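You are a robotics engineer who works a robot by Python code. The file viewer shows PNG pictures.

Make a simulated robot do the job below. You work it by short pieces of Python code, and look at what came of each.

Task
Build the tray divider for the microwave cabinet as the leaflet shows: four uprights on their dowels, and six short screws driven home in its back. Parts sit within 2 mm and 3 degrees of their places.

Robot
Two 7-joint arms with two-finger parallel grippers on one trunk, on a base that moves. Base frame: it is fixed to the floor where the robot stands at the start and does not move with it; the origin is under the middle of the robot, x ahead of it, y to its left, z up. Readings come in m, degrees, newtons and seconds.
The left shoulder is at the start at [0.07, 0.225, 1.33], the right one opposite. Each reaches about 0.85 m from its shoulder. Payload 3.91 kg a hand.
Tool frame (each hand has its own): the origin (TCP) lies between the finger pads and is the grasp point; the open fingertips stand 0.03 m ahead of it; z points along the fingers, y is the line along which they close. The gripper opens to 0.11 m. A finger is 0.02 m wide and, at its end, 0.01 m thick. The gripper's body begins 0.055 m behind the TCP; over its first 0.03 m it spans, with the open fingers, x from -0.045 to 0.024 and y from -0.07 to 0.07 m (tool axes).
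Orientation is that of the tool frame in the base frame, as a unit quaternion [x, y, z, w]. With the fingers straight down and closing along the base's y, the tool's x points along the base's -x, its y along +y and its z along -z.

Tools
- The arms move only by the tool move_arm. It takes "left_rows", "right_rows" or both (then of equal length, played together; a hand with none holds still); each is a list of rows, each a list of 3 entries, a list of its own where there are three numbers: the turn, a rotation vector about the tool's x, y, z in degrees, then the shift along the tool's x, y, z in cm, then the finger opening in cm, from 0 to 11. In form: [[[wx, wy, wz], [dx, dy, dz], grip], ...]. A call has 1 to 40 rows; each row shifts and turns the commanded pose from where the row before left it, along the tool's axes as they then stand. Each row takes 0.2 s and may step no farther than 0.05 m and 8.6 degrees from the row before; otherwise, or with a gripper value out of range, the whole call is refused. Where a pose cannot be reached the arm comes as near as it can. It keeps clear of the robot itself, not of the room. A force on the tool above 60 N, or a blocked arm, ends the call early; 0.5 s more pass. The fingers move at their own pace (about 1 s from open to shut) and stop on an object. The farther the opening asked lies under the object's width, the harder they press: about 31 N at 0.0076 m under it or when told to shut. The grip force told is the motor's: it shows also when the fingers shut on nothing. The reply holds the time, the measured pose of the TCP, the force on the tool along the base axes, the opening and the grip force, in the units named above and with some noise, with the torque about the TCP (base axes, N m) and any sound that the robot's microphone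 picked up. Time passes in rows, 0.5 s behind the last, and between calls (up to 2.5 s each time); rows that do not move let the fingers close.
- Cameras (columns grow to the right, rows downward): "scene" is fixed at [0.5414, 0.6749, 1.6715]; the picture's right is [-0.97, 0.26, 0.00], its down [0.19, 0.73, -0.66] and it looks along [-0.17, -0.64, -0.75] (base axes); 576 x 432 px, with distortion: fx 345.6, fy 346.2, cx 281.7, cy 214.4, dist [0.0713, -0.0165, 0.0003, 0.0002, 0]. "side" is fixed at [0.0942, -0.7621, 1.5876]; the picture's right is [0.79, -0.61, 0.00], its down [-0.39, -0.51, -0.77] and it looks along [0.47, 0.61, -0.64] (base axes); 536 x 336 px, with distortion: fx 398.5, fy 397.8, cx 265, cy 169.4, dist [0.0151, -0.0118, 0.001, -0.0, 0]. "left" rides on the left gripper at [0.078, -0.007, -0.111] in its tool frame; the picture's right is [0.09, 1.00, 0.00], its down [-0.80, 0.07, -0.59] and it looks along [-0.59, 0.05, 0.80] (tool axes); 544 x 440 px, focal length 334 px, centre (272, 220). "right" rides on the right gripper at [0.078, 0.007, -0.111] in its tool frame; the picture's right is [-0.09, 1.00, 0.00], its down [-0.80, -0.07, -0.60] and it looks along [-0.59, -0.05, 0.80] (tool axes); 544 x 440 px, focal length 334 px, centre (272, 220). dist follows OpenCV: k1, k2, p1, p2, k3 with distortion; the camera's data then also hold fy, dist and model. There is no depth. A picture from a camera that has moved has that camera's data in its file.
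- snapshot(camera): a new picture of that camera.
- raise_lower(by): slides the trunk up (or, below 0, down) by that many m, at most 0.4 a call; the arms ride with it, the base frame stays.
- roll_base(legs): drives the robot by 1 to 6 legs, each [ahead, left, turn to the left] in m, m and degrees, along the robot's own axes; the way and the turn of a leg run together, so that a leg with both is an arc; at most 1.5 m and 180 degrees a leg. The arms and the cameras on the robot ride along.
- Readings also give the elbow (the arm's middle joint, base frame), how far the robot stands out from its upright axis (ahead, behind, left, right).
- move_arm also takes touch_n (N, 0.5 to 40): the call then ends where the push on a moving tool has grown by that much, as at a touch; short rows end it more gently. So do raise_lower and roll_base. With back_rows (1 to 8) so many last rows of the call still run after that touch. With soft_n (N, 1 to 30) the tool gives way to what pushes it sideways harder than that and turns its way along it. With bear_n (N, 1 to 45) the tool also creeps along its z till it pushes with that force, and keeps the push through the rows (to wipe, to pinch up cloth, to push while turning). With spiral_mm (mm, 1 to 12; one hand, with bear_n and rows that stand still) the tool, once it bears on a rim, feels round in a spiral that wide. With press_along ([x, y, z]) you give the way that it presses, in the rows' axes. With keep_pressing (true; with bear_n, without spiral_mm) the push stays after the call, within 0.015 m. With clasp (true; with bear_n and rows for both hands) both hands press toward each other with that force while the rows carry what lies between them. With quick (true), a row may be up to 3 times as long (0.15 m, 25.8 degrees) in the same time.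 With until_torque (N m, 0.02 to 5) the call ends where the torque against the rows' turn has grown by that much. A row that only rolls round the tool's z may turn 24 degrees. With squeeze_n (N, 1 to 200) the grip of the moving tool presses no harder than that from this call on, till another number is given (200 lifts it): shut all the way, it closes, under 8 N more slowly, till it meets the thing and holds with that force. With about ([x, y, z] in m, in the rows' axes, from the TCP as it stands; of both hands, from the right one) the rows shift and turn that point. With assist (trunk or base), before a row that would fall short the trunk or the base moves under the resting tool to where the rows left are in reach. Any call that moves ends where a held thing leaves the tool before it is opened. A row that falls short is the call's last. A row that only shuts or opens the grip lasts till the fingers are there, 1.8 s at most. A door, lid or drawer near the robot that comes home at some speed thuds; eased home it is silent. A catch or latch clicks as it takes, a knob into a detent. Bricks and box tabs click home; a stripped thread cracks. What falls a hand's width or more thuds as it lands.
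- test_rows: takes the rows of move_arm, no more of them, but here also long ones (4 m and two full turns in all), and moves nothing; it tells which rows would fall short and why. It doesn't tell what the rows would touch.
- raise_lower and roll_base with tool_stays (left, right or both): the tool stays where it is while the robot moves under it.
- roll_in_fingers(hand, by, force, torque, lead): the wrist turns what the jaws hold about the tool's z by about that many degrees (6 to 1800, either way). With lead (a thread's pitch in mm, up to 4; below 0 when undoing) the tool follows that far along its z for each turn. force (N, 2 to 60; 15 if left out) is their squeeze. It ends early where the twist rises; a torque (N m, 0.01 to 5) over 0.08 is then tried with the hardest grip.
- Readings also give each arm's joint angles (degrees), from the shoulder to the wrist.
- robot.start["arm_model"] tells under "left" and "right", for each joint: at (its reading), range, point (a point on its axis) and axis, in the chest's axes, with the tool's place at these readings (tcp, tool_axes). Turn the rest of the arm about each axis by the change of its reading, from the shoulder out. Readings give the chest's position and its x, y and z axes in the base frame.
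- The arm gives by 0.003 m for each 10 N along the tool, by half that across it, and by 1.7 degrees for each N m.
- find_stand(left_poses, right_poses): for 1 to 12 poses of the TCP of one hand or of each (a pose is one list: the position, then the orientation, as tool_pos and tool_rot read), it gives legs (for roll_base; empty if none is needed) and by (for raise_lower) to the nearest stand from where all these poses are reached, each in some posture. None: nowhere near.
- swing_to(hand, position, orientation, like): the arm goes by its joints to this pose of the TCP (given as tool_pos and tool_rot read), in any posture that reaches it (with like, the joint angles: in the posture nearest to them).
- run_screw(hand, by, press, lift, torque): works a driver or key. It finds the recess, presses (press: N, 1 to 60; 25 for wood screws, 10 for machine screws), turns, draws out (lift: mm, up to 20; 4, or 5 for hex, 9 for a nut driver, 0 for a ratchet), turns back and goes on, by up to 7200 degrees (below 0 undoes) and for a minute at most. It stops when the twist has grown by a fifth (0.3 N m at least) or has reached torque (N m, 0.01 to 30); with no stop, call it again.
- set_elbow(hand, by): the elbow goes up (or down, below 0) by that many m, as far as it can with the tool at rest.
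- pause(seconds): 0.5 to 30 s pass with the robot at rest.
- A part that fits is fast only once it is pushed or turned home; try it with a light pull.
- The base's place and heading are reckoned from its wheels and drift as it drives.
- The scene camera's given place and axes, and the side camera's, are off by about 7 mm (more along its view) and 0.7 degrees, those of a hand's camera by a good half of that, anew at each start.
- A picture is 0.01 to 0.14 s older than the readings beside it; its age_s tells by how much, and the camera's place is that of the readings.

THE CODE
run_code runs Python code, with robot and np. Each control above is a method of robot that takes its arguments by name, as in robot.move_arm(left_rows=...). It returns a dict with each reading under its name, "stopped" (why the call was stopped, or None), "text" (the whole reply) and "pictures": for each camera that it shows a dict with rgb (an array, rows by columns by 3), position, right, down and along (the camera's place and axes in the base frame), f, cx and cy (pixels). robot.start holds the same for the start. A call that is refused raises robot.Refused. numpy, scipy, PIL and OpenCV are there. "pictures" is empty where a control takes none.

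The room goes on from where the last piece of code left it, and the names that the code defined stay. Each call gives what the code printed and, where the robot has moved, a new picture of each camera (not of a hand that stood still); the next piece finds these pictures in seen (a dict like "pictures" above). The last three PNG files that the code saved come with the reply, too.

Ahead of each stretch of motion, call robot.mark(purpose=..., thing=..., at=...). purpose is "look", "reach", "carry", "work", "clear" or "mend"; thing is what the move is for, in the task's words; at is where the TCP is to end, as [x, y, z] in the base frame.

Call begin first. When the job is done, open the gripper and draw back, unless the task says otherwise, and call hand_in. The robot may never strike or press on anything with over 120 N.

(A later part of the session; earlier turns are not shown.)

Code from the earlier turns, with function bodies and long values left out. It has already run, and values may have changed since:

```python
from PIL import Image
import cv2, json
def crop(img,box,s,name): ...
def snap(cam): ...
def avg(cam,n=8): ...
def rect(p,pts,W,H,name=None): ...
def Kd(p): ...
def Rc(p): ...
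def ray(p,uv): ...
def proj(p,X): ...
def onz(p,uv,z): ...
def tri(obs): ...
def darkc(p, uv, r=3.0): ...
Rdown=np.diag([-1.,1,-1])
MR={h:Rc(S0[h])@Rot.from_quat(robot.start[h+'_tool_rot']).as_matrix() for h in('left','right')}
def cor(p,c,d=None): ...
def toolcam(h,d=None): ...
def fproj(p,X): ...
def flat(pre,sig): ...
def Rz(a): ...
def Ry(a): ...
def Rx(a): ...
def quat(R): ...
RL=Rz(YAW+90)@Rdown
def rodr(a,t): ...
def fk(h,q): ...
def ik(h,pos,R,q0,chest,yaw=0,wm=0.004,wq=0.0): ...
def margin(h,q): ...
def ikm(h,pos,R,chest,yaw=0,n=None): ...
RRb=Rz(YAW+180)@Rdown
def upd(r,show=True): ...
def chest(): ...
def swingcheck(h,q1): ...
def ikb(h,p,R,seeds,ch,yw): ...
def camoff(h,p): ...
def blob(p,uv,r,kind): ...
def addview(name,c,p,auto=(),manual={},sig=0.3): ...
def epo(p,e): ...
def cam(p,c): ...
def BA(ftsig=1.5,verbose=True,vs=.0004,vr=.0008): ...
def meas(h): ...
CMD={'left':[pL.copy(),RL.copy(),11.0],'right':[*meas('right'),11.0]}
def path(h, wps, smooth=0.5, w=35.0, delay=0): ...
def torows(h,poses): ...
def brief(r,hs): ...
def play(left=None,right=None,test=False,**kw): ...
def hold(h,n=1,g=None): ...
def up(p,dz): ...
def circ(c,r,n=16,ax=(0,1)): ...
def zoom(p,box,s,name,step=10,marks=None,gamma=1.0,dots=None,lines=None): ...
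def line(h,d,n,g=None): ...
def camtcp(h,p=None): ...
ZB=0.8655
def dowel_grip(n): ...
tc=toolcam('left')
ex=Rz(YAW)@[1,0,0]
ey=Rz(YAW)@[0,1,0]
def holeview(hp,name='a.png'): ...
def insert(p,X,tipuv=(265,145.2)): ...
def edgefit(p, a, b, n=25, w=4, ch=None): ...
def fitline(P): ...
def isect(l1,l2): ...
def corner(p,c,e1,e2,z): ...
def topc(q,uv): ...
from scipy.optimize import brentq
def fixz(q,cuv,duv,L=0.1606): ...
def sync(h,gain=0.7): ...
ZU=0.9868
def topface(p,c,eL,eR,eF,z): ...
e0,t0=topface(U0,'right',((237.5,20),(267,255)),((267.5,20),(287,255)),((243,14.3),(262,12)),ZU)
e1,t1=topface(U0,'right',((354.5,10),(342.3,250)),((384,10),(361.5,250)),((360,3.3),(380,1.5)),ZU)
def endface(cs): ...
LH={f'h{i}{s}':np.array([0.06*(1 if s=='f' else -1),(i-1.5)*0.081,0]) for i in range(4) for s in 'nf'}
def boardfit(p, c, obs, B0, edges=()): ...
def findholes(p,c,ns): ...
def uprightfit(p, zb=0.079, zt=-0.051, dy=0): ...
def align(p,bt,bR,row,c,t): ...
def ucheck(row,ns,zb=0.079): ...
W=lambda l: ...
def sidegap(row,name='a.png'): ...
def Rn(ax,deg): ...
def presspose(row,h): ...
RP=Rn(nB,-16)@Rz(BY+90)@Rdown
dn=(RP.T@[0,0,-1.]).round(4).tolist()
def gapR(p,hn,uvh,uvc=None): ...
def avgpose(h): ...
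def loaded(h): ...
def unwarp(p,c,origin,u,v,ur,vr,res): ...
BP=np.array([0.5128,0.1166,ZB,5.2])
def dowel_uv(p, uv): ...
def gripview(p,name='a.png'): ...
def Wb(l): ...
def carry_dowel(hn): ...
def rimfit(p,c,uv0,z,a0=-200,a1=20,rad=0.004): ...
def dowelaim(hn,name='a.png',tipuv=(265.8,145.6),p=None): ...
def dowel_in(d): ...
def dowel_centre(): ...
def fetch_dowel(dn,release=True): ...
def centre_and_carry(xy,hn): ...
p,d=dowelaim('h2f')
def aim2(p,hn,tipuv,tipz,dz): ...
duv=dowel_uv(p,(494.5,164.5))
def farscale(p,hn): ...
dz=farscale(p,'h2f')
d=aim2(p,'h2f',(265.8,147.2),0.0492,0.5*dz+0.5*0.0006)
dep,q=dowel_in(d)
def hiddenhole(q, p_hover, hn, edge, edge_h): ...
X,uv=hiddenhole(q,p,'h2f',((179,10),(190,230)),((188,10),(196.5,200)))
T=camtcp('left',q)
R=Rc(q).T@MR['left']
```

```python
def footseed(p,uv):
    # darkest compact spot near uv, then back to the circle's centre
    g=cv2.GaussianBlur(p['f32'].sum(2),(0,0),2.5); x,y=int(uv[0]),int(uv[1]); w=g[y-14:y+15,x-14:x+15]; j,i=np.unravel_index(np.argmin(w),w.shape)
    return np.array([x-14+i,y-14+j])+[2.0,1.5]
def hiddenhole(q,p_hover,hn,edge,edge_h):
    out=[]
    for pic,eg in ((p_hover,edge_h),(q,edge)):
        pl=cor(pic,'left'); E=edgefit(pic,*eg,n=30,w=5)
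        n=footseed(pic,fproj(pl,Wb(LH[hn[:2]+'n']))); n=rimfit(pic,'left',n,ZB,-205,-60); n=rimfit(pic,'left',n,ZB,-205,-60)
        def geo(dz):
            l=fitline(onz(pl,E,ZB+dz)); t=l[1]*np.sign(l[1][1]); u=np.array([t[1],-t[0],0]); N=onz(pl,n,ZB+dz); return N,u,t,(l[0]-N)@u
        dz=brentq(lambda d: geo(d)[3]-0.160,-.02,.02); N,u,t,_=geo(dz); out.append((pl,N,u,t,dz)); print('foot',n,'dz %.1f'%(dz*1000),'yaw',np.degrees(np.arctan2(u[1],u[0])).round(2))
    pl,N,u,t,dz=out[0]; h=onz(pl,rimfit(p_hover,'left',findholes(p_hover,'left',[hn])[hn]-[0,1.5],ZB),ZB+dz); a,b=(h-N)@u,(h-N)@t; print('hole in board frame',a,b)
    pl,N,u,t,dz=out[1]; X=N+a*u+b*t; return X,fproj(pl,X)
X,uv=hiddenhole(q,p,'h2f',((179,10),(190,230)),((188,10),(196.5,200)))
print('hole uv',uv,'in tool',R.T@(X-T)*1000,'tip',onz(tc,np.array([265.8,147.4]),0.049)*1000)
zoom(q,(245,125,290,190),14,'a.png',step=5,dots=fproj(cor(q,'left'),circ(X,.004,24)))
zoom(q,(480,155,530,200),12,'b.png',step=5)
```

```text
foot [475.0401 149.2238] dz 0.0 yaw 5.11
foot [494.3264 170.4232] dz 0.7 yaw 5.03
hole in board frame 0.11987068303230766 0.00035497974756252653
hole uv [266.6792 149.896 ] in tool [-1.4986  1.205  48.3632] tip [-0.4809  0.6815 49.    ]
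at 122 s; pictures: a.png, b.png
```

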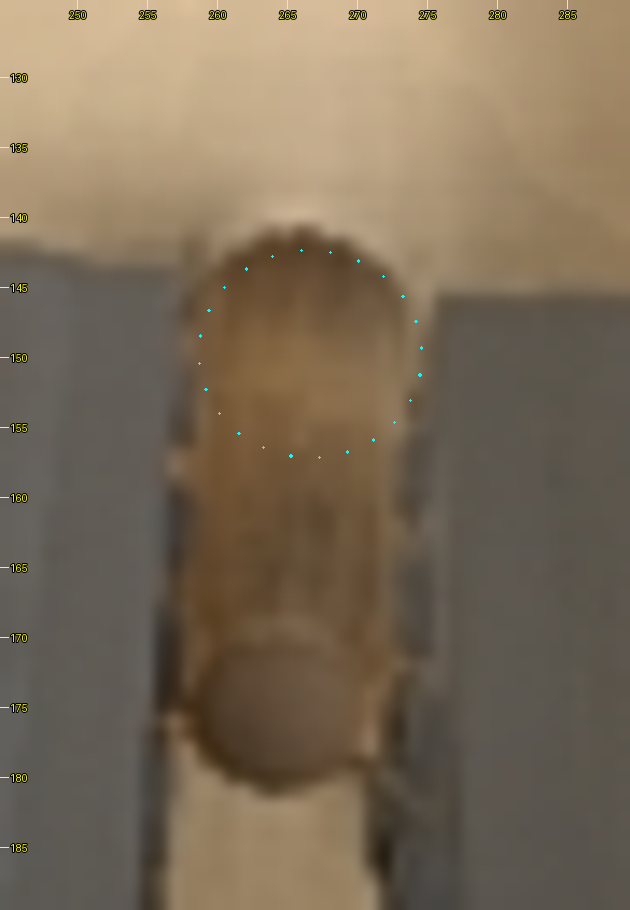

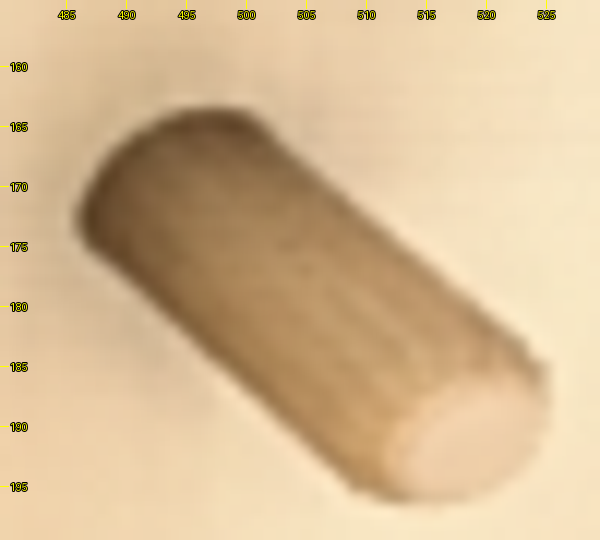

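```python
robot.mark(purpose='mend',thing='dowel',at=up(Wb(LH['h2f']),0.039).tolist())
g0,R0,_=CMD['left']; g1=g0+ey*0.0015-ex*0.0005
ps=[(up((g0+g1)/2,0.0012),R0,0.0),(up(g1,0.0012),R0,0.0)]+[(up(g1,-z*0.001),R0,0.0) for z in (0.5,3,5.5,8,10,12,14,16,17.5)]
r=play(left=ps,touch_n=15)
q2=avg('left',2); z=(meas('left')[0][2]+camtcp('left',q2)[2]-0.001)/2
print('tcp over board %.1f mm (home at about 39)'%((z-ZB)*1000))
zoom(q2,(235,120,300,195),8,'b.png',step=5)
```

```text
t=124.0 stopped=stopped in row 6 (left hand): the force on the tool changed by as much as was asked; the commanded pose now lies on the row's line, as far along as the tool got
 left pos [0.5674 0.1624 0.9136] err(mm) [-1.  -1.6 17.7] rot err [0. 0. 0.] F [0.8, 0.5, 0.2] M [0.01, 0.0, 0.02] w 0.0066 gf 31.3 q [  75.   14. -117.   82.  -58.  -10. -119.]
  > left joints allow a turn about the tool's z of: [70.0, -320.0]
  > stopped in row 6 (left hand): the force on the tool changed by as much as was asked; the commanded pose now lies on the row's line, as far along as the tool got
tcp over board 47.4 mm (home at about 39)
at 124 s; pictures: scene, side, b.png
```

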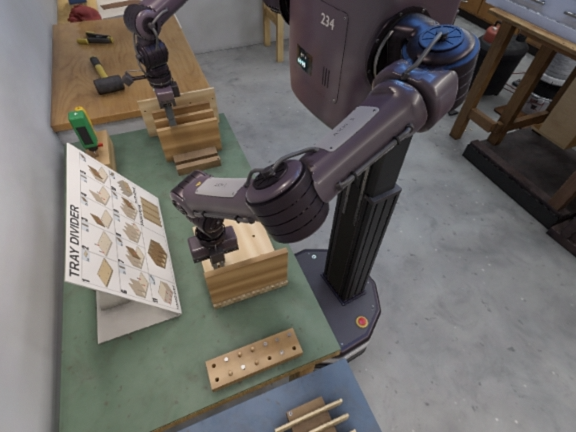

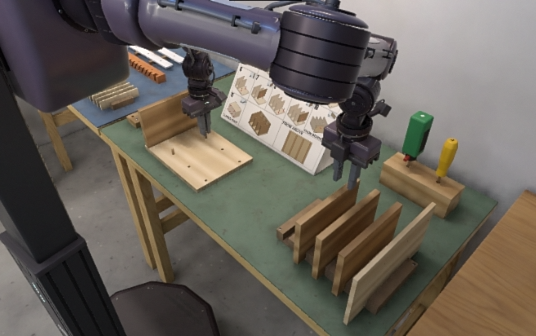

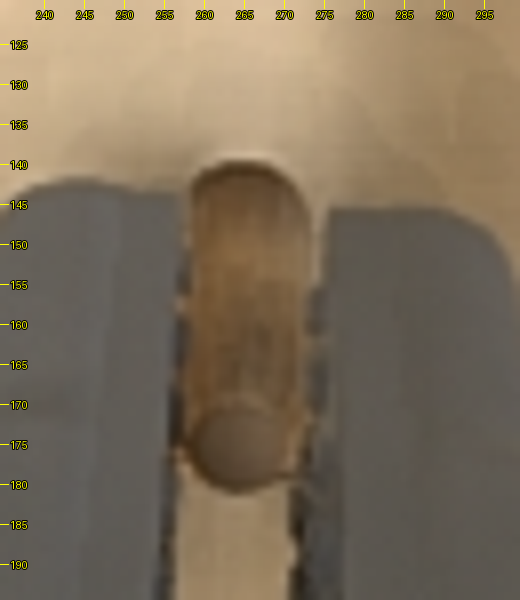

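```python
q2=avg('left',6)
X,uv=hiddenhole(q2,p,'h2f',((179,10),(190,230)),((188,10),(196.5,200)))
T=camtcp('left',q2); R=Rc(q2).T@MR['left']
print('hole uv',uv,'in tool',R.T@(X-T)*1000)
a=np.array(zoom(q2,(250,130,282,187),16,None,step=5,dots=fproj(cor(q2,'left'),circ(X,.004,24))))
b=np.array(zoom(q2,(250,130,282,187),16,None,step=5)); c=np.array(zoom(q,(250,130,282,187),16,None,step=5))
Image.fromarray(np.hstack([a,b,c])).save('a.png')
print(np.degrees(R[:2,2]))
```

```text
foot [475.0401 149.2238] dz 0.0 yaw 5.11
foot [493.9693 167.9153] dz -0.4 yaw 5.02
hole in board frame 0.11987068303230766 0.00035497974756252653
hole uv [264.863  147.1739] in tool [ 0.0036  0.1863 48.1045]
[0.0061 0.0403]
at 124 s; pictures: a.png
```

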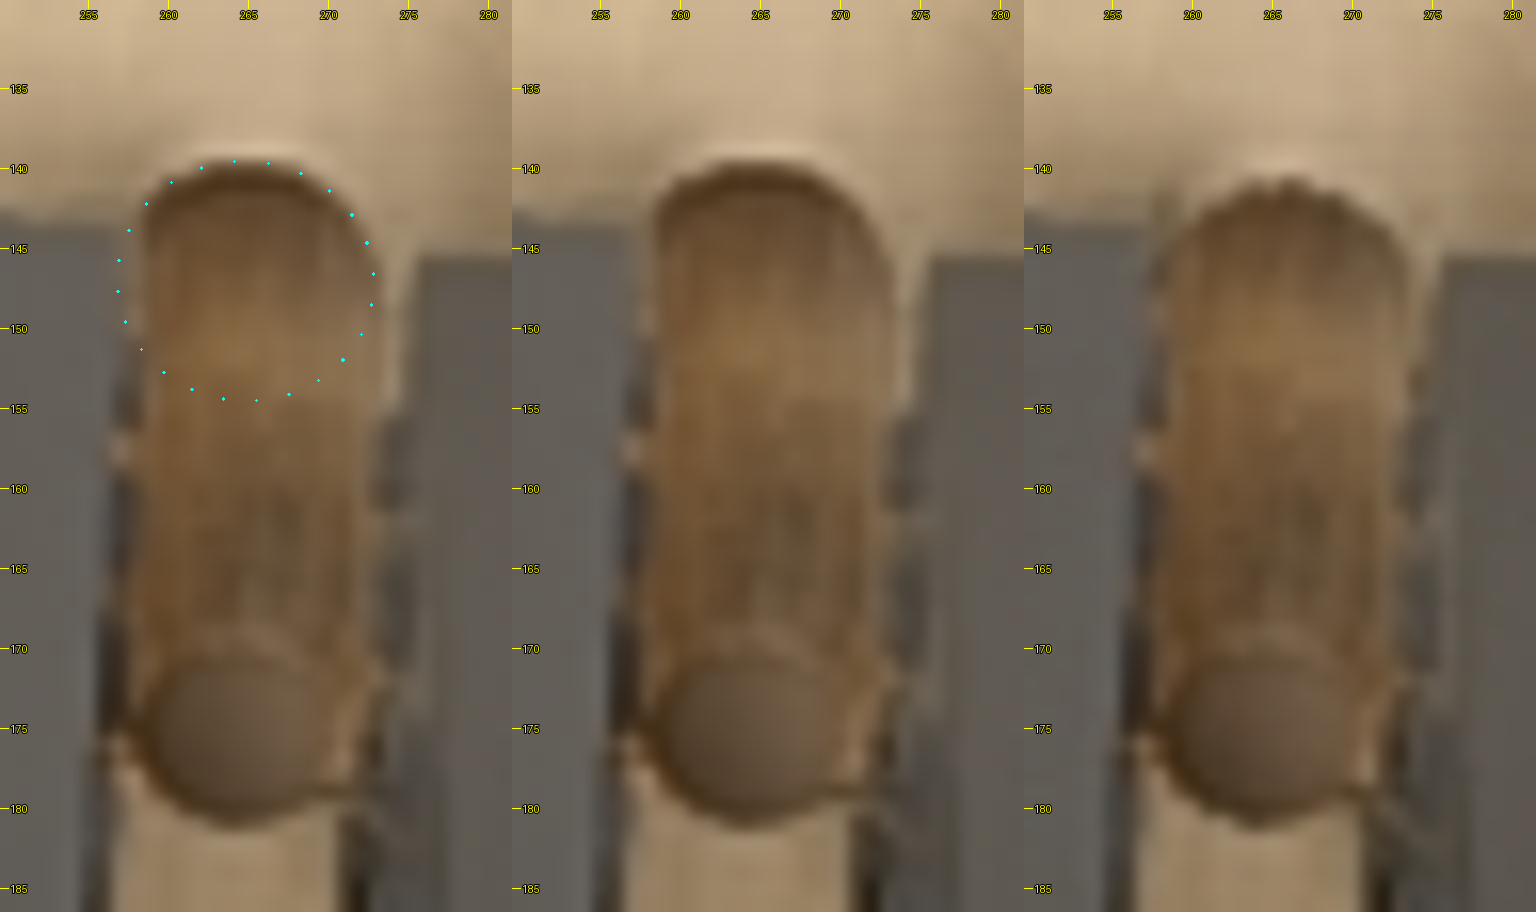

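```python
g0,R0,_=CMD['left']; u=(-ey*0.45+ex*0.35); u/=np.linalg.norm(u)
ps=[(g0+u*s*0.001+[0,0,-z*0.001],R0,0.0) for s,z in ((0.3,0.3),(0.55,0.8),(0.75,1.3),(0.95,1.8),(1.0,2.5),(0.9,4),(0.8,6),(0.7,8),(0.7,10),(0.7,12),(0.7,14),(0.7,16),(0.7,17.5))]
r=play(left=ps,touch_n=15)
q3=avg('left',3); z=(meas('left')[0][2]+camtcp('left',q3)[2]-0.001)/2
print('tcp over board %.1f mm (home at about 39)'%((z-ZB)*1000))
zoom(q3,(235,120,300,195),8,'b.png',step=5)
```

```text
t=127.1 stopped=stopped in row 13 (left hand): the force on the tool changed by as much as was asked; the commanded pose now lies on the row's line, as far along as the tool got
 left pos [0.567  0.163  0.9053] err(mm) [-0.9  1.1  9.2] rot err [0. 0. 0.] F [0.2, 0.2, -1.6] M [0.0, 0.05, 0.02] w 0.0063 gf 31.2 q [  75.   13. -118.   81.  -57.  -10. -119.]
  > left joints allow a turn about the tool's z of: [70.0, -360.0]
  > stopped in row 13 (left hand): the force on the tool changed by as much as was asked; the commanded pose now lies on the row's line, as far along as the tool got
tcp over board 39.9 mm (home at about 39)
at 127 s; pictures: scene, left, side, b.png
```

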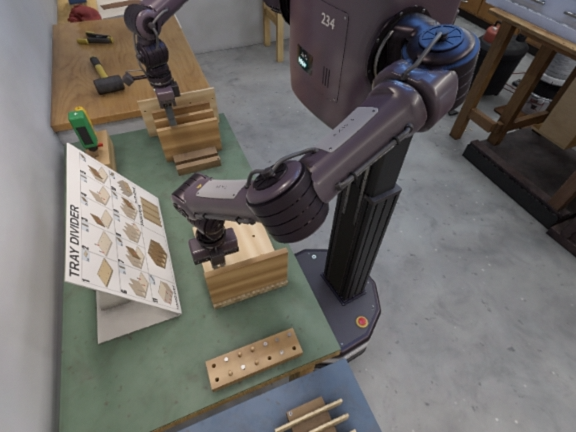

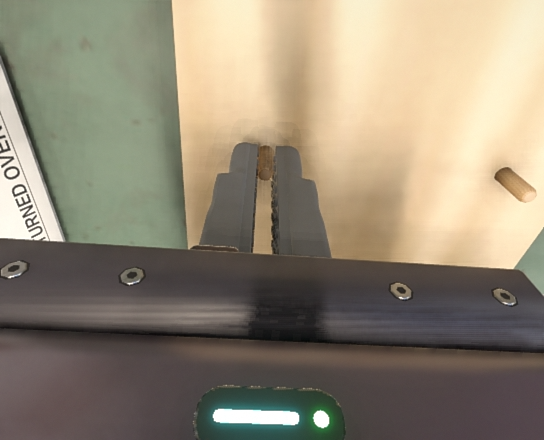

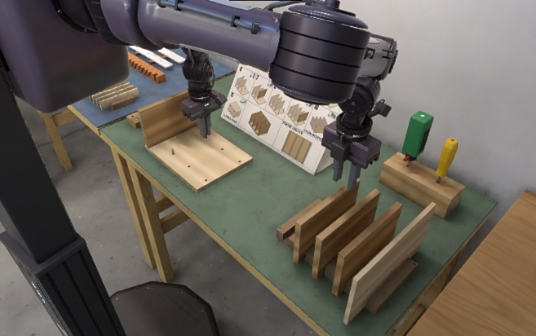

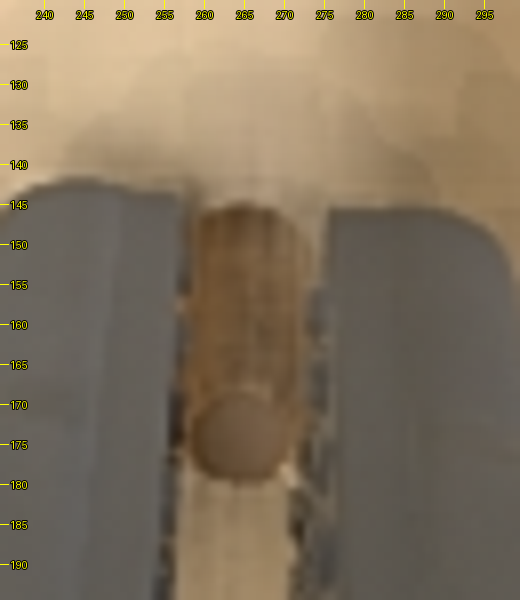

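```python
def measure_upright(k,p=None):
    p=avg('right',3) if p is None else p; pr=cor(p,'right'); e=e0+(e1-e0)*k; t=t0; n=np.array([-t[1],t[0],0])
    px=lambda a,b: fproj(pr,e-a*t+b*n)
    # find the two long edges of the top face, starting from the prediction
    L=[px(0.006,.0073),px(0.09,.0073)]; Rr=[px(0.006,-.0073),px(0.09,-.0073)]
    for it in range(2):
        eL=edgefit(p,*L,w=5,ch=lambda f:f.sum(2)); eR=edgefit(p,*Rr,w=5,ch=lambda f:f.sum(2))
        lL,lR=fitline(eL),fitline(eR); at=lambda l,y: l[0]+l[1]*(y-l[0][1])/l[1][1]
        L=[at(lL,L[0][1]),at(lL,L[1][1])]; Rr=[at(lR,Rr[0][1]),at(lR,Rr[1][1])]
    F=[px(0,.004),px(0,-.004)]; eF=edgefit(p,*F,n=8,w=7,ch=lambda f:f.sum(2))
    en,tt=topface(p,'right',L,Rr,(eF[0],eF[-1]),ZU)
    zoom(p,(200,0,340,200),5,'c.png',dots=np.vstack([eL,eR,eF]))
    return en-camtcp('right',p),tt
sync('right',0.8)
rel,tt=measure_upright(1); print(rel)
```

```text
yaw 5.7 6.14 thick 14.7 end [ 0.6813 -0.342   0.9868] mid [ 0.5818 -0.3523  0.9868]
[ 0.0547  0.0066 -0.0492]
at 127 s; pictures: c.png
```

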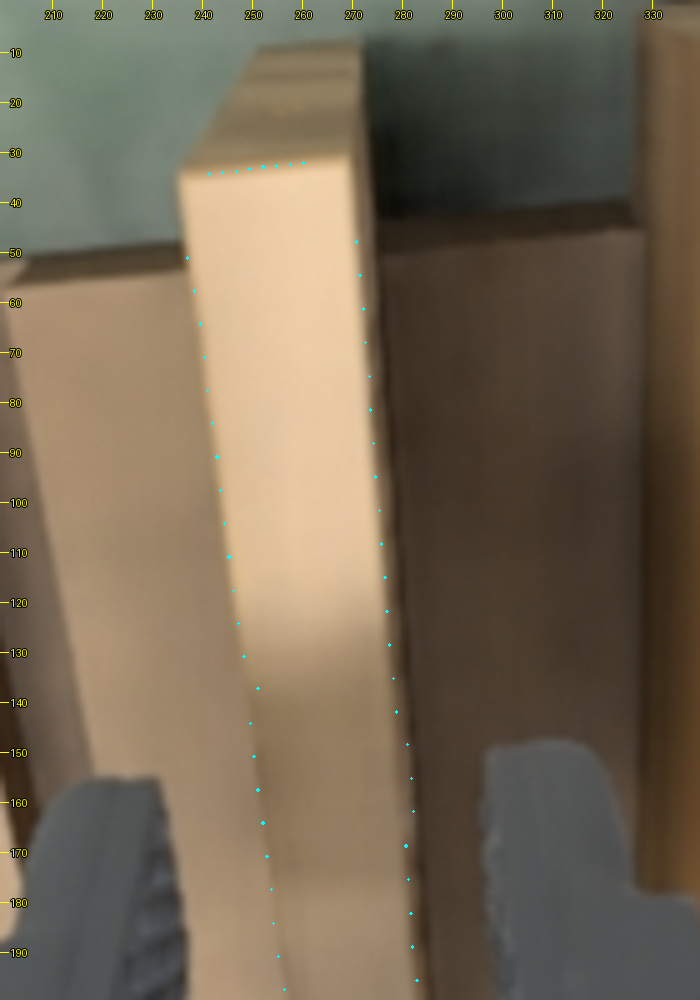

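```python
def waitpose(row): 
    w=Wb([-0.085,(row-1.5)*0.081+0.105,0]); w[2]=1.062; return w
def left_to_wait(row):
    g0=CMD['left'][0]; w=waitpose(row)
    return path('left',[(up(g0,0.02),RL,2.2,0.08),(np.r_[g0[:2],0.98],RL,2.2,0.18),(np.r_[g0[:2]+0.35*(w-g0)[:2],1.055],RL,0.0,0.2),(w,RP,0.0,0.18)],smooth=0.5)
def right_down(rel,z=0.9332):
    g0=CMD['right'][0]; gp=g0+rel-0.0575*t0+0.0005*ey; gp[2]=z
    return gp,path('right',[(np.r_[gp[:2],g0[2]-0.012],RRb,2.8,0.04),(up(gp,0.02),RRb,2.8,0.1),(gp,RRb,2.8,0.04)])
gp,pr_=right_down(rel)
robot.mark(purpose='reach',thing='upright',at=gp.tolist())
r=play(left=hold('left',1,2.2)); sync('left',0.6)
pl_=left_to_wait(2)
t=play(left=pl_,right=pr_,test=True)
if 'every row' in t['text']: r=play(left=pl_,right=pr_)
def inhand(name='a.png'):
    p=avg('right',2); c,t,pts=uprightfit(p,0.076); zoom(p,(170,0,330,170),5,name,dots=pts); return p,c,t
p,c,t=inhand()
```

```text
t=127.8 stopped=None
 left pos [0.567  0.1637 0.9047] err(mm) [ 0.   0.7 -0.6] rot err [0.   0.   0.16] F [0.6, 0.4, -0.3] M [-0.01, 0.0, 0.02] w 0.0225 gf 0.1 q [  75.   13. -118.   81.  -57.  -10. -119.]
  > left joints allow a turn about the tool's z of: [70.0, -360.0]
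12 rows; every row is in reach
t=130.8 stopped=None
 left pos [0.4151 0.2544 1.0632] err(mm) [0.1 0.6 1.2] rot err [ 0.04 -0.03 -0.2 ] F [0.1, 0.5, -0.1] M [0.02, 0.01, -0.01] w 0.0000 gf 21.4 q [  90.   54. -119.  142.  -67.  -38. -106.]
 right pos [ 0.6251 -0.3471  0.9332] err(mm) [ 1.8 -0.2  0. ] rot err [ 0.12 -0.11 -0.07] F [1.0, -0.2, -0.1] M [-0.02, 0.03, 0.02] w 0.0277 gf 0.0 q [  79.   78. -121.   93.  -48.   -4.  -68.]
  > left joints allow a turn about the tool's z of: [70.0, -280.0]
  > right joints allow a turn about the tool's z of: [240.0, -110.0]
upright end centre (tool, mm) [57.4  -0.23 76.  ] yaw in hand 0.27
at 131 s; pictures: scene, right, left, side, a.png
```

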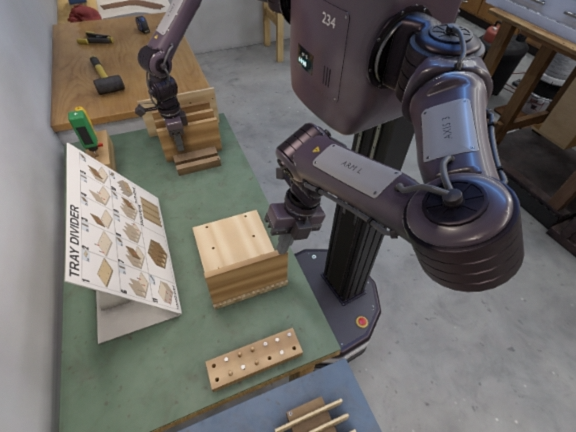

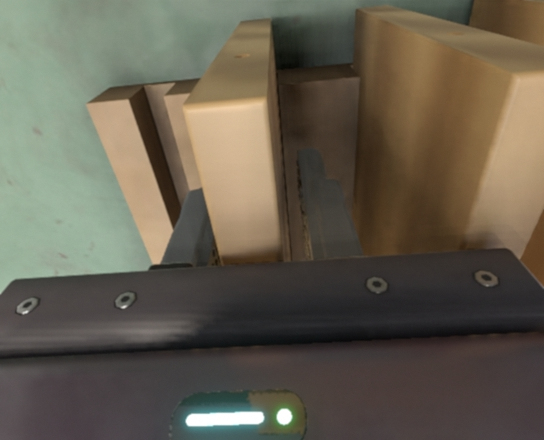

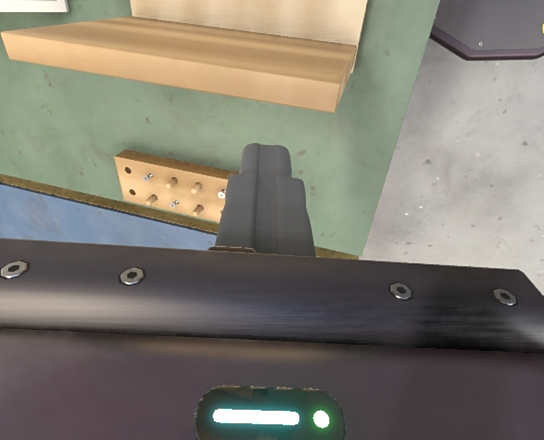

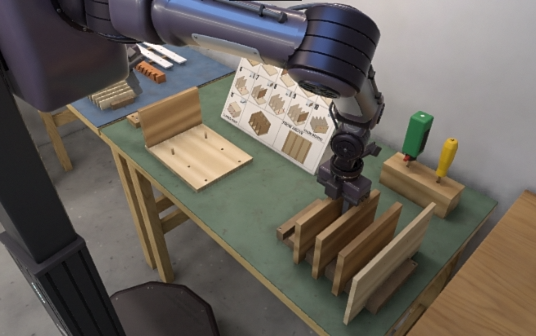

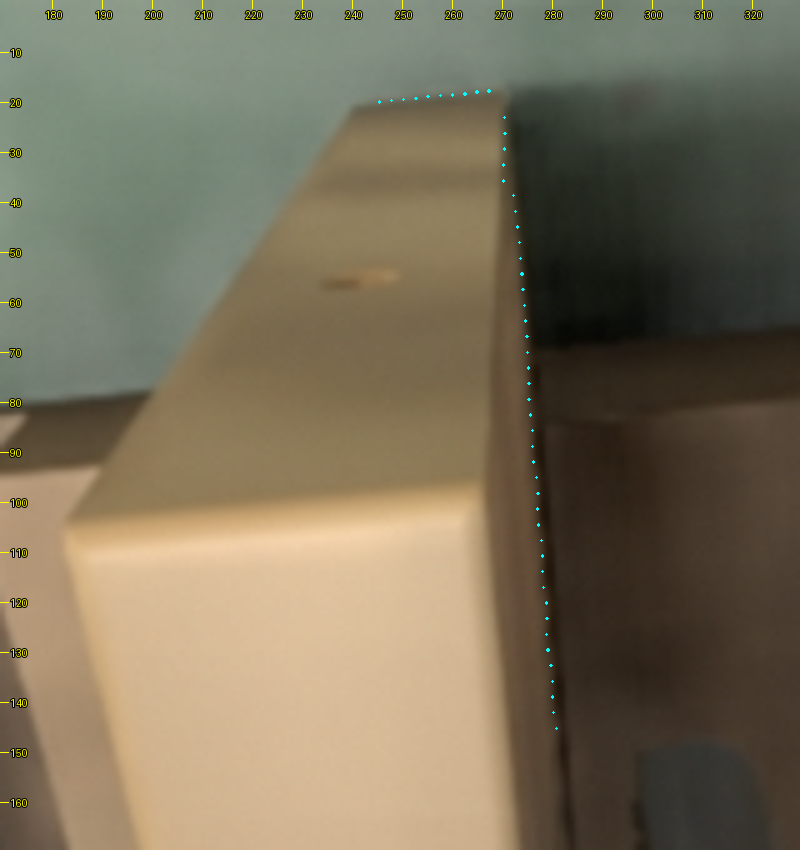

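```python
def carry_upright(row,c,zb=0.076):
    g0=CMD['right'][0]-ey*(c[1]+0.0002); R0=CMD['right'][1]
    r=play(right=[(g0,R0,0.0)]); sync('right',0.7); g0=CMD['right'][0]
    RU=Rz(BP[3]+180)@Rdown
    tgt=Wb([0.1-c[0],(row-1.5)*0.081,zb+0.0245])
    robot.mark(purpose='carry',thing='upright',at=up(tgt,-0.0245).tolist())
    pp=path('right',[(up(g0,0.04),R0,0,0.06),(up(g0,0.062),RRb,0,0.1),(up(tgt,0.028),RU,0,0.2),(tgt,RU,0,0.05)],smooth=0.6)
    t=play(right=pp,test=True)
    if 'every row' in t['text']: r=play(right=pp)
def ucheck(row,ns,zb=0.076,name='a.png'):
    p=avg('right',4); ob=findholes(p,'right',ns); print(ob)
    pr=cor(p,'right'); y=(row-1.5)*0.081
    a,b=np.array([.1,y-0.012,0]),np.array([.1,max(y-0.06,-0.13),0]); edges=[]
    if row>0:
        E=edgefit(p,fproj(pr,Wb(a)),fproj(pr,Wb(b)),n=15,w=4); edges=[(a,b,E)]
    bt,bR,bx=boardfit(p,'right',ob,BP,edges); c,t,pts=uprightfit(p,zb)
    zoom(p,(170,0,544,260),3,name,step=20,dots=np.vstack([pts]+[e[2] for e in edges]),marks=list(ob.values()))
    return (p,)+align(p,bt,bR,row,c,t)+(bx,)
carry_upright(2,c)
p,dT,dyaw,bx=ucheck(2,['h1f','h1n','h0n'])
```

```text
t=131.6 stopped=None
 right pos [ 0.6252 -0.3474  0.9333] err(mm) [ 1.9 -0.5  0.1] rot err [ 0.11  0.01 -0.07] F [0.6, 0.3, 0.0] M [-0.04, 0.07, 0.02] w 0.0152 gf 30.5 q [  79.   78. -121.   93.  -48.   -4.  -68.]
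  > right joints allow a turn about the tool's z of: [240.0, -110.0]
24 rows; every row is in reach
t=137.1 stopped=None
 right pos [0.5503 0.1618 0.9672] err(mm) [-1.3  1.   1.2] rot err [ 0.01 -0.23  0.53] F [0.5, 0.1, -2.3] M [0.0, -0.11, -0.02] w 0.0152 gf 31.6 q [  75.    3. -107.   80.  -70.  -12.   -4.]
  > right joints allow a turn about the tool's z of: [180.0, -190.0]
{'h1f': array([400.4448,  75.9179]), 'h1n': array([379.0777, 232.6517]), 'h0n': array([481.9028, 226.1899])}
board [ 0.5139  0.1168  0.8648  5.283  -0.0107 -0.0293] res [-0.  -0.1  0.1  0.1 -0.  -0. ]
upright end centre (tool, mm) [57.54 -0.15 76.  ] yaw in hand -0.09
dowel - hole (board axes, mm): far [  1.37  -0.53 -26.04] near [  1.37   0.52 -25.37]
turn -0.5 TCP shift [  1.42  -0.25 -25.71] tool tilt [ 0.37 -0.15]
at 137 s; pictures: scene, right, side, a.png
```

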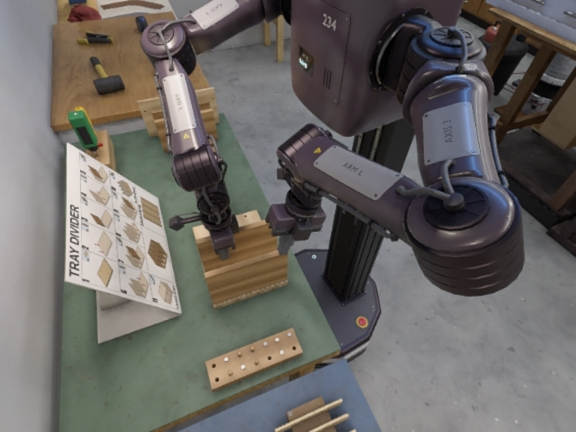

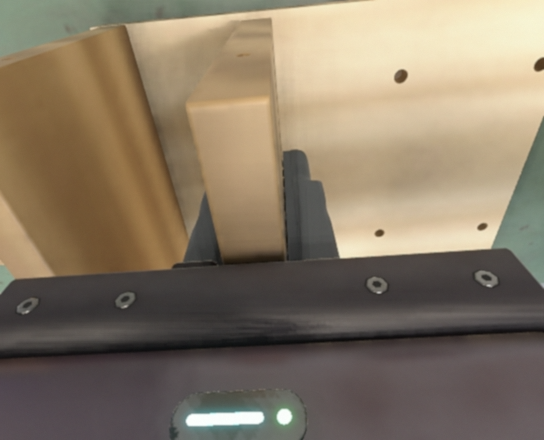

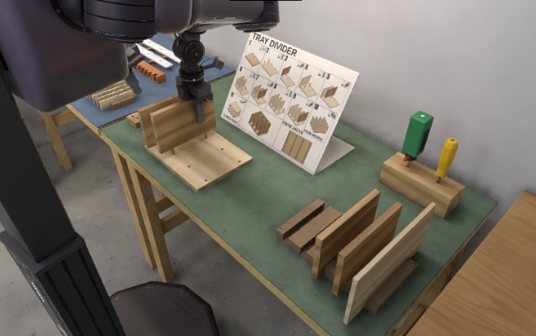

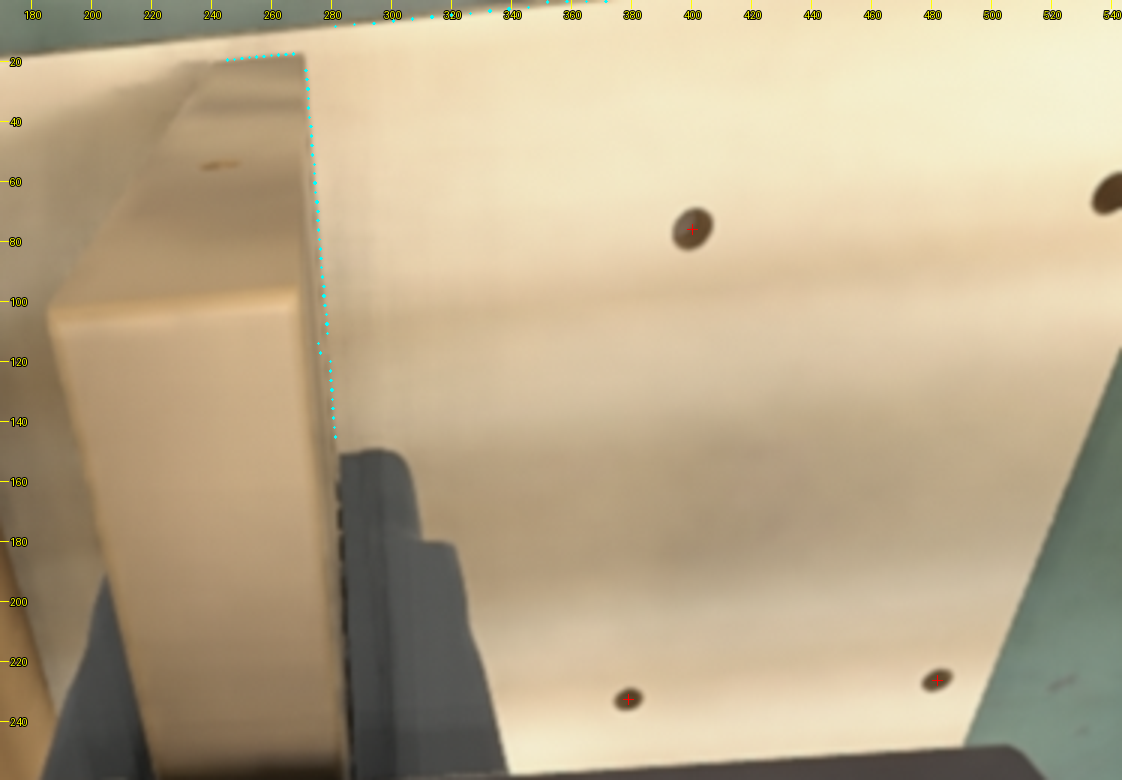

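```python
def nudge(dT,dyaw,dz):
    g0,R0,_=CMD['right']; g1=g0+[dT[0],dT[1],dz]; R1=Rz(dyaw)@R0
    return play(right=[(g0+(g1-g0)*0.6,Rz(dyaw*0.6)@R0,0.0),(g1,R1,0.0)])
r=nudge(dT,dyaw,dT[2]+0.0225)
p,dT,dyaw,bx=ucheck(2,['h1f','h1n','h0n'])
```

```text
t=137.7 stopped=None
 right pos [0.5496 0.1617 0.9624] err(mm) [-3.4  1.2 -0.4] rot err [ 0.   -0.11  0.12] F [0.5, 0.4, -3.0] M [0.0, -0.1, -0.03] w 0.0152 gf 31.2 q [  75.    3. -107.   80.  -69.  -12.   -4.]
  > right joints allow a turn about the tool's z of: [180.0, -190.0]
{'h1f': array([402.1843,  75.9772]), 'h1n': array([382.3539, 234.5457]), 'h0n': array([487.1043, 226.7801])}
board [ 0.5134  0.1189  0.8647  5.2872  0.0169 -0.0276] res [ 0.  -0.1 -0.   0.  -0.   0.1]
upright end centre (tool, mm) [57.54 -0.17 76.  ] yaw in hand -0.16
dowel - hole (board axes, mm): far [  0.97  -0.18 -22.45] near [  0.97  -0.78 -22.02]
turn 0.29 TCP shift [  1.    -0.17 -22.23] tool tilt [0.23 0.02]
at 138 s; pictures: scene, right, side, a.png
```

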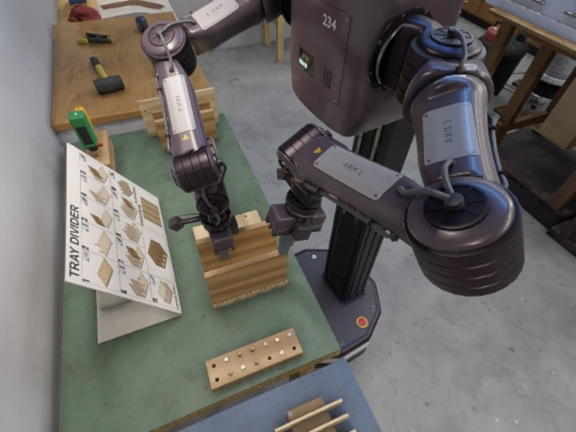

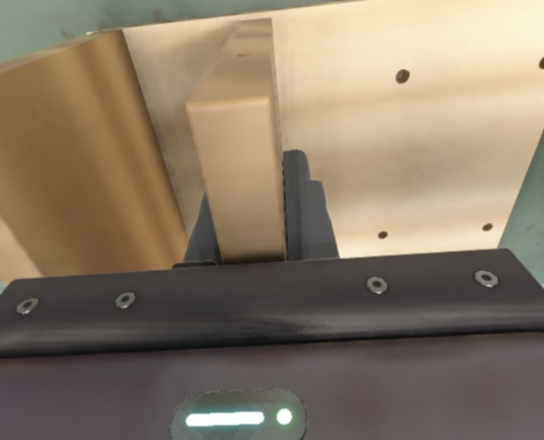

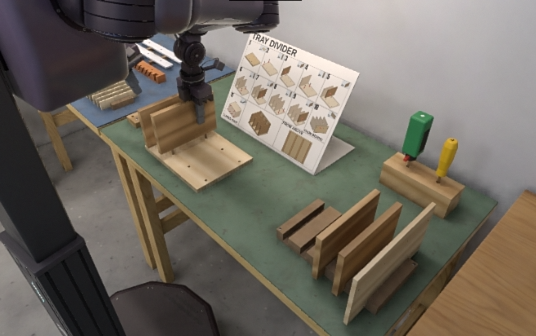

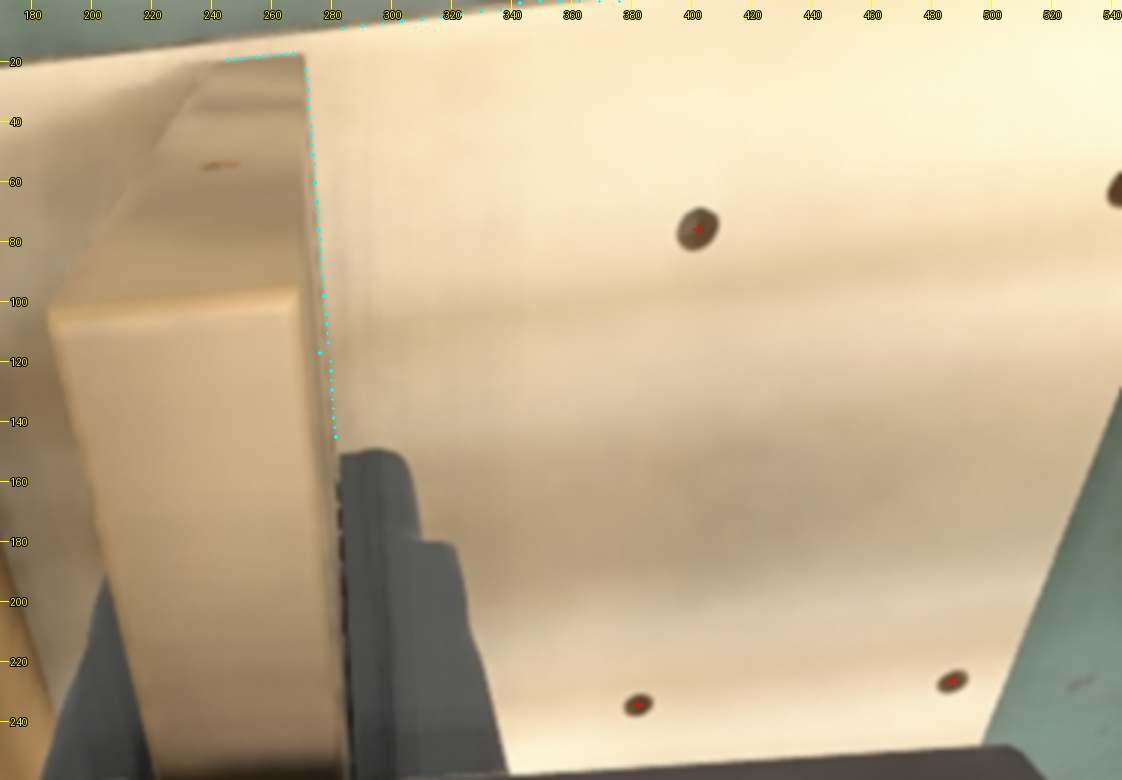

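```python
_uf=uprightfit
def uprightfit(p,zb=0.076,zt=-0.054,dy=0,yaw=0.03):
    c,t,pts=_uf(p,zb,zt,dy); t2=Rz(yaw)@[1,0,0]; mid=c-0.03*t; return mid+0.03*t2,t2,pts
r=nudge([0.0009,-0.00015],0.08,-0.0005)
p,dT,dyaw,bx=ucheck(2,['h1f','h1n','h0n'])
```

```text
t=138.5 stopped=None
 right pos [0.5531 0.1619 0.9621] err(mm) [-0.8  1.5 -0.2] rot err [ 0.01 -0.23  0.04] F [-0.5, 0.3, -4.2] M [0.03, -0.12, -0.03] w 0.0152 gf 31.1 q [  75.    3. -107.   79.  -69.  -12.   -4.]
  > right joints allow a turn about the tool's z of: [180.0, -190.0]
{'h1f': array([401.6467,  78.5014]), 'h1n': array([381.9159, 236.204 ]), 'h0n': array([486.4101, 228.4968])}
board [ 0.5139  0.1166  0.8652  5.308  -0.0138 -0.0072] res [ 0.  -0.   0.   0.1 -0.  -0. ]
upright end centre (tool, mm) [57.55 -0.15 76.  ] yaw in hand -0.15
dowel - hole (board axes, mm): far [ -0.32   0.03 -21.77] near [ -0.33  -0.93 -21.34]
turn 0.46 TCP shift [ -0.31  -0.15 -21.55] tool tilt [ 0.23 -0.14]
at 139 s; pictures: scene, side, a.png
```

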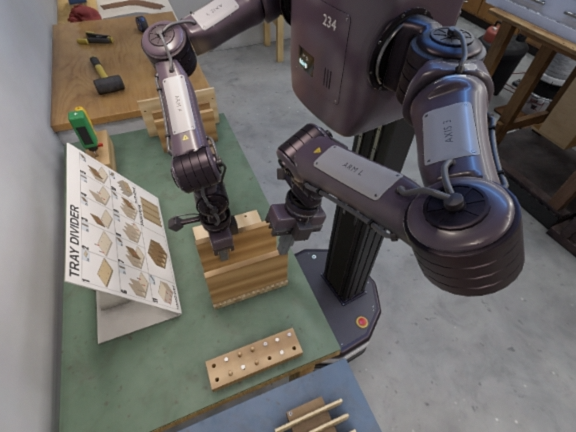

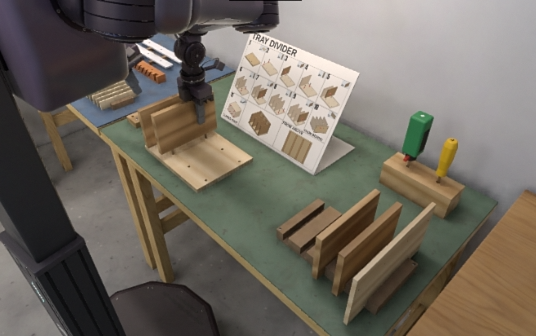

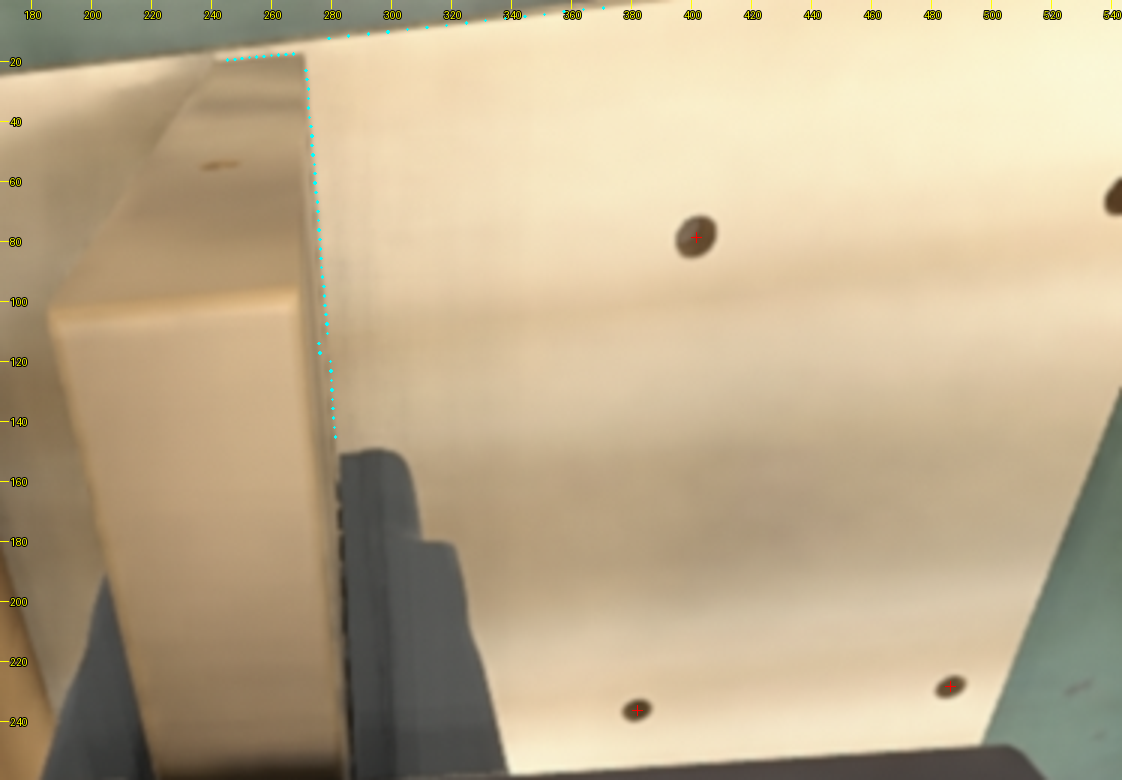

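```python
def upright_in(dT,dyaw):
    g0,R0,_=CMD['right']; g1=g0+[dT[0],dT[1],0]; R1=Rz(dyaw)@R0; h=-dT[2]*1000-20.5
    robot.mark(purpose='work',thing='upright',at=up(g1,dT[2]).tolist())
    ps=[(g1,R1,0.0)]+[(up(g1,-(h+z)*0.001),R1,0.0) for z in (0,1.5,3.5,6,8.5,11,13.5,16)]
    r=play(right=ps,touch_n=16)
    print('gap now about %.1f mm'%((avgpose('right')[0][2]-0.076-ZB)*1000))
upright_in(dT*[0.8,1,1],dyaw*0.9)
p,dT,dyaw,bx=ucheck(2,['h1f','h1n','h0n'])
```

```text
t=140.7 stopped=stopped in row 8 (right hand): the force on the tool changed by as much as was asked; the commanded pose now lies on the row's line, as far along as the tool got
 right pos [0.5522 0.162  0.9581] err(mm) [-1.4  1.8 12.9] rot err [-0.24  0.22  0.08] F [0.7, -1.4, -3.9] M [0.02, 0.02, 0.04] w 0.0152 gf 30.6 q [  74.    2. -108.   78.  -69.  -12.   -5.]
  > right joints allow a turn about the tool's z of: [190.0, -190.0]
  > stopped in row 8 (right hand): the force on the tool changed by as much as was asked; the commanded pose now lies on the row's line, as far along as the tool got
gap now about 16.5 mm
{'h1f': array([404.368 ,  80.8687]), 'h1n': array([381.9396, 239.542 ]), 'h0n': array([487.1862, 232.3914])}
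board [ 0.5137  0.1168  0.8649  5.2426  0.0029 -0.0105] res [ 0.  -0.  -0.   0.1  0.  -0. ]
upright end centre (tool, mm) [57.57 -0.07 76.  ] yaw in hand -0.07
dowel - hole (board axes, mm): far [  0.06  -0.06 -16.93] near [  0.06   0.06 -17.42]
turn -0.06 TCP shift [  0.07  -0.04 -17.17] tool tilt [-0.2  -0.25]
at 141 s; pictures: scene, right, side, a.png
```

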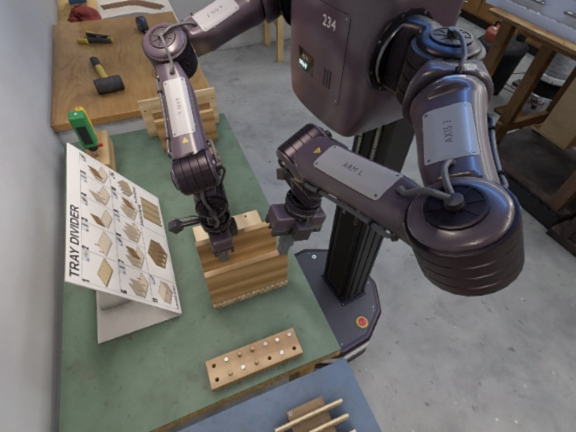

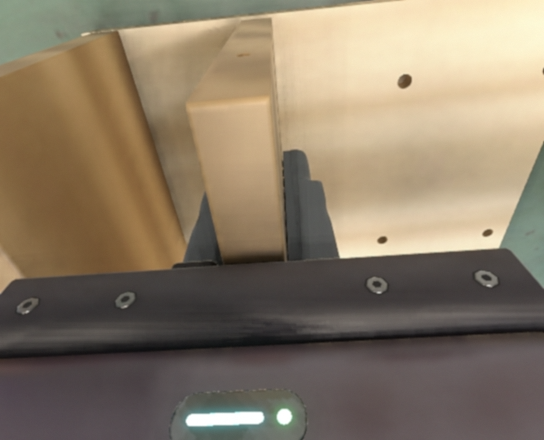

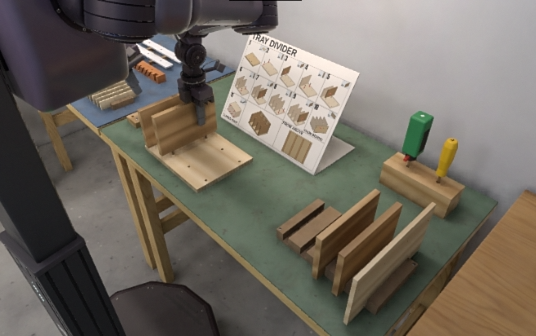

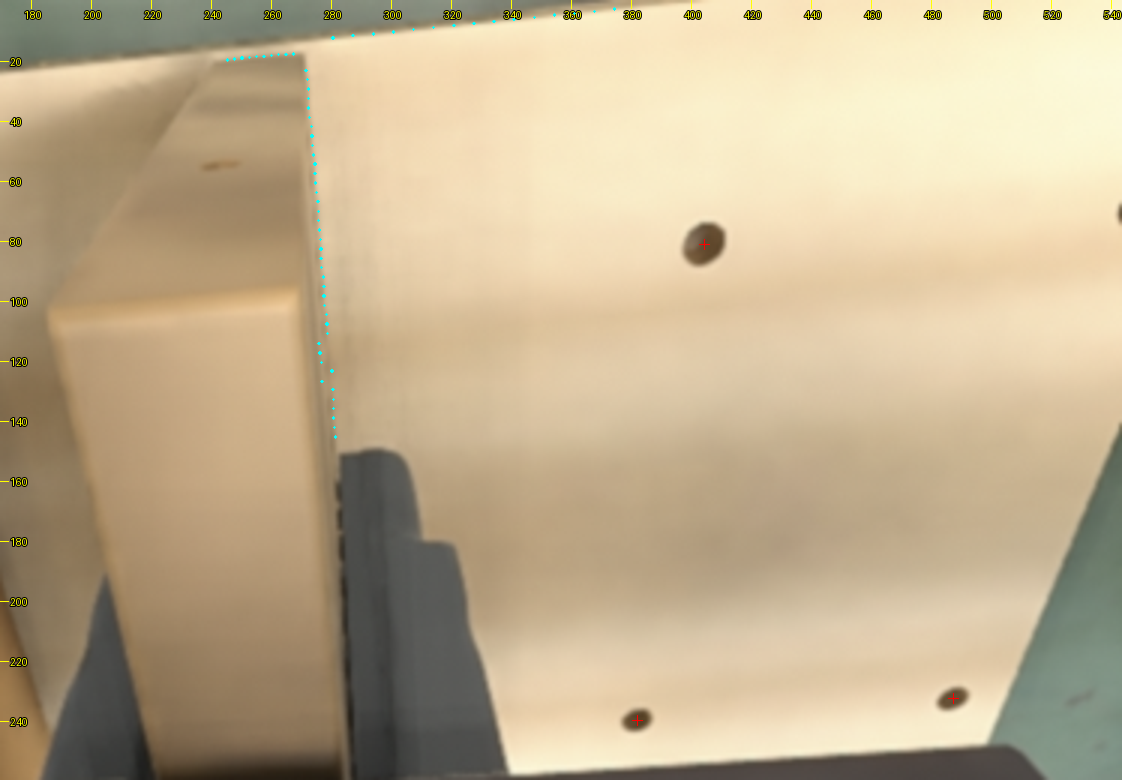

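```python
def presspose(row,h):
    P=Wb([-0.066,(row-1.5)*0.081,h]); return P-0.03*RP[:,2]
def press_home(row):
    r=play(right=hold('right',6),bear_n=45,keep_pressing=True)
    gap=avgpose('right')[0][2]-0.075-ZB; print('gap %.1f'%(gap*1000))
    sync('left',0.7); pP=presspose(row,0.130+gap+0.008)
    robot.mark(purpose='work',thing='upright',at=presspose(row,0.130).tolist())
    pp=path('left',[(up(pP,0.014),RP,0.0,0.15),(pP,RP,0.0,0.05)],smooth=0.5)
    r=play(left=pp)
    r=play(left=line('left',[0,0,-0.014],5),touch_n=4)
    r=play(left=hold('left',10),bear_n=45,press_along=dn); print(r['right_wrist_force'],r['right_tool_pos'])
    print('gap by reading %.1f'%((avgpose('right')[0][2]-0.075-ZB)*1000))
BP=np.array([0.5135,0.1168,ZB,5.25]); Bt=BP[:3].copy()
press_home(2)
sd=sidegap(2,'b.png')
U11=avg('right',3); zoom(U11,(170,0,544,260),3,'a.png',step=20)
print(blob(U11,(414,89),12,'hole'))
```

```text
t=142.2 stopped=None
 right pos [0.5528 0.1618 0.9497] err(mm) [ 0.6 -0.2 -8.4] rot err [0.11 0.01 0.23] F [-0.4, -5.9, 36.5] M [-0.16, 0.18, 0.02] w 0.0152 gf 30.7 q [  73.    1. -108.   75.  -68.  -11.   -7.]
  > right joints allow a turn about the tool's z of: [200.0, -190.0]
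gap 9.0
t=144.6 stopped=None
 left pos [0.4365 0.1488 1.0421] err(mm) [ 0.7 -1.5  0.8] rot err [ 0.13  0.06 -0.35] F [-0.1, -0.1, 0.3] M [-0.04, -0.04, 0.01] w 0.0000 gf 22.1 q [  90.   19. -119.  130.  -71.  -34.  -80.]
  > left joints allow a turn about the tool's z of: [110.0, -250.0]
t=146.0 stopped=stopped in row 4 (left hand): the force on the tool changed by as much as was asked; the commanded pose now lies on the row's line, as far along as the tool got
 left pos [0.4382 0.1515 1.0355] err(mm) [2.4 1.2 8.2] rot err [ 0.11  0.05 -0.19] F [-0.2, -1.0, 0.9] M [0.0, 0.0, 0.01] w 0.0000 gf 22.6 q [  89.   19. -119.  130.  -70.  -35.  -81.]
  > left joints allow a turn about the tool's z of: [110.0, -250.0]
  > stopped in row 4 (left hand): the force on the tool changed by as much as was asked; the commanded pose now lies on the row's line, as far along as the tool got
t=148.1 stopped=None
 left pos [0.4354 0.151  1.0264] err(mm) [-2.8 -0.5 -9.1] rot err [-0.01 -0.73 -0.25] F [-3.4, 3.7, 47.0] M [0.09, 0.1, 0.01] w 0.0000 gf 22.6 q [  88.   19. -120.  128.  -68.  -37.  -82.]
  > left joints allow a turn about the tool's z of: [100.0, -260.0]
[0.6, -7.4, 38.3] [0.551, 0.1619, 0.9408]
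gap by reading 0.4
[414.7098  90.5487]
at 148 s; pictures: scene, right, left, side, b.png, a.png
```

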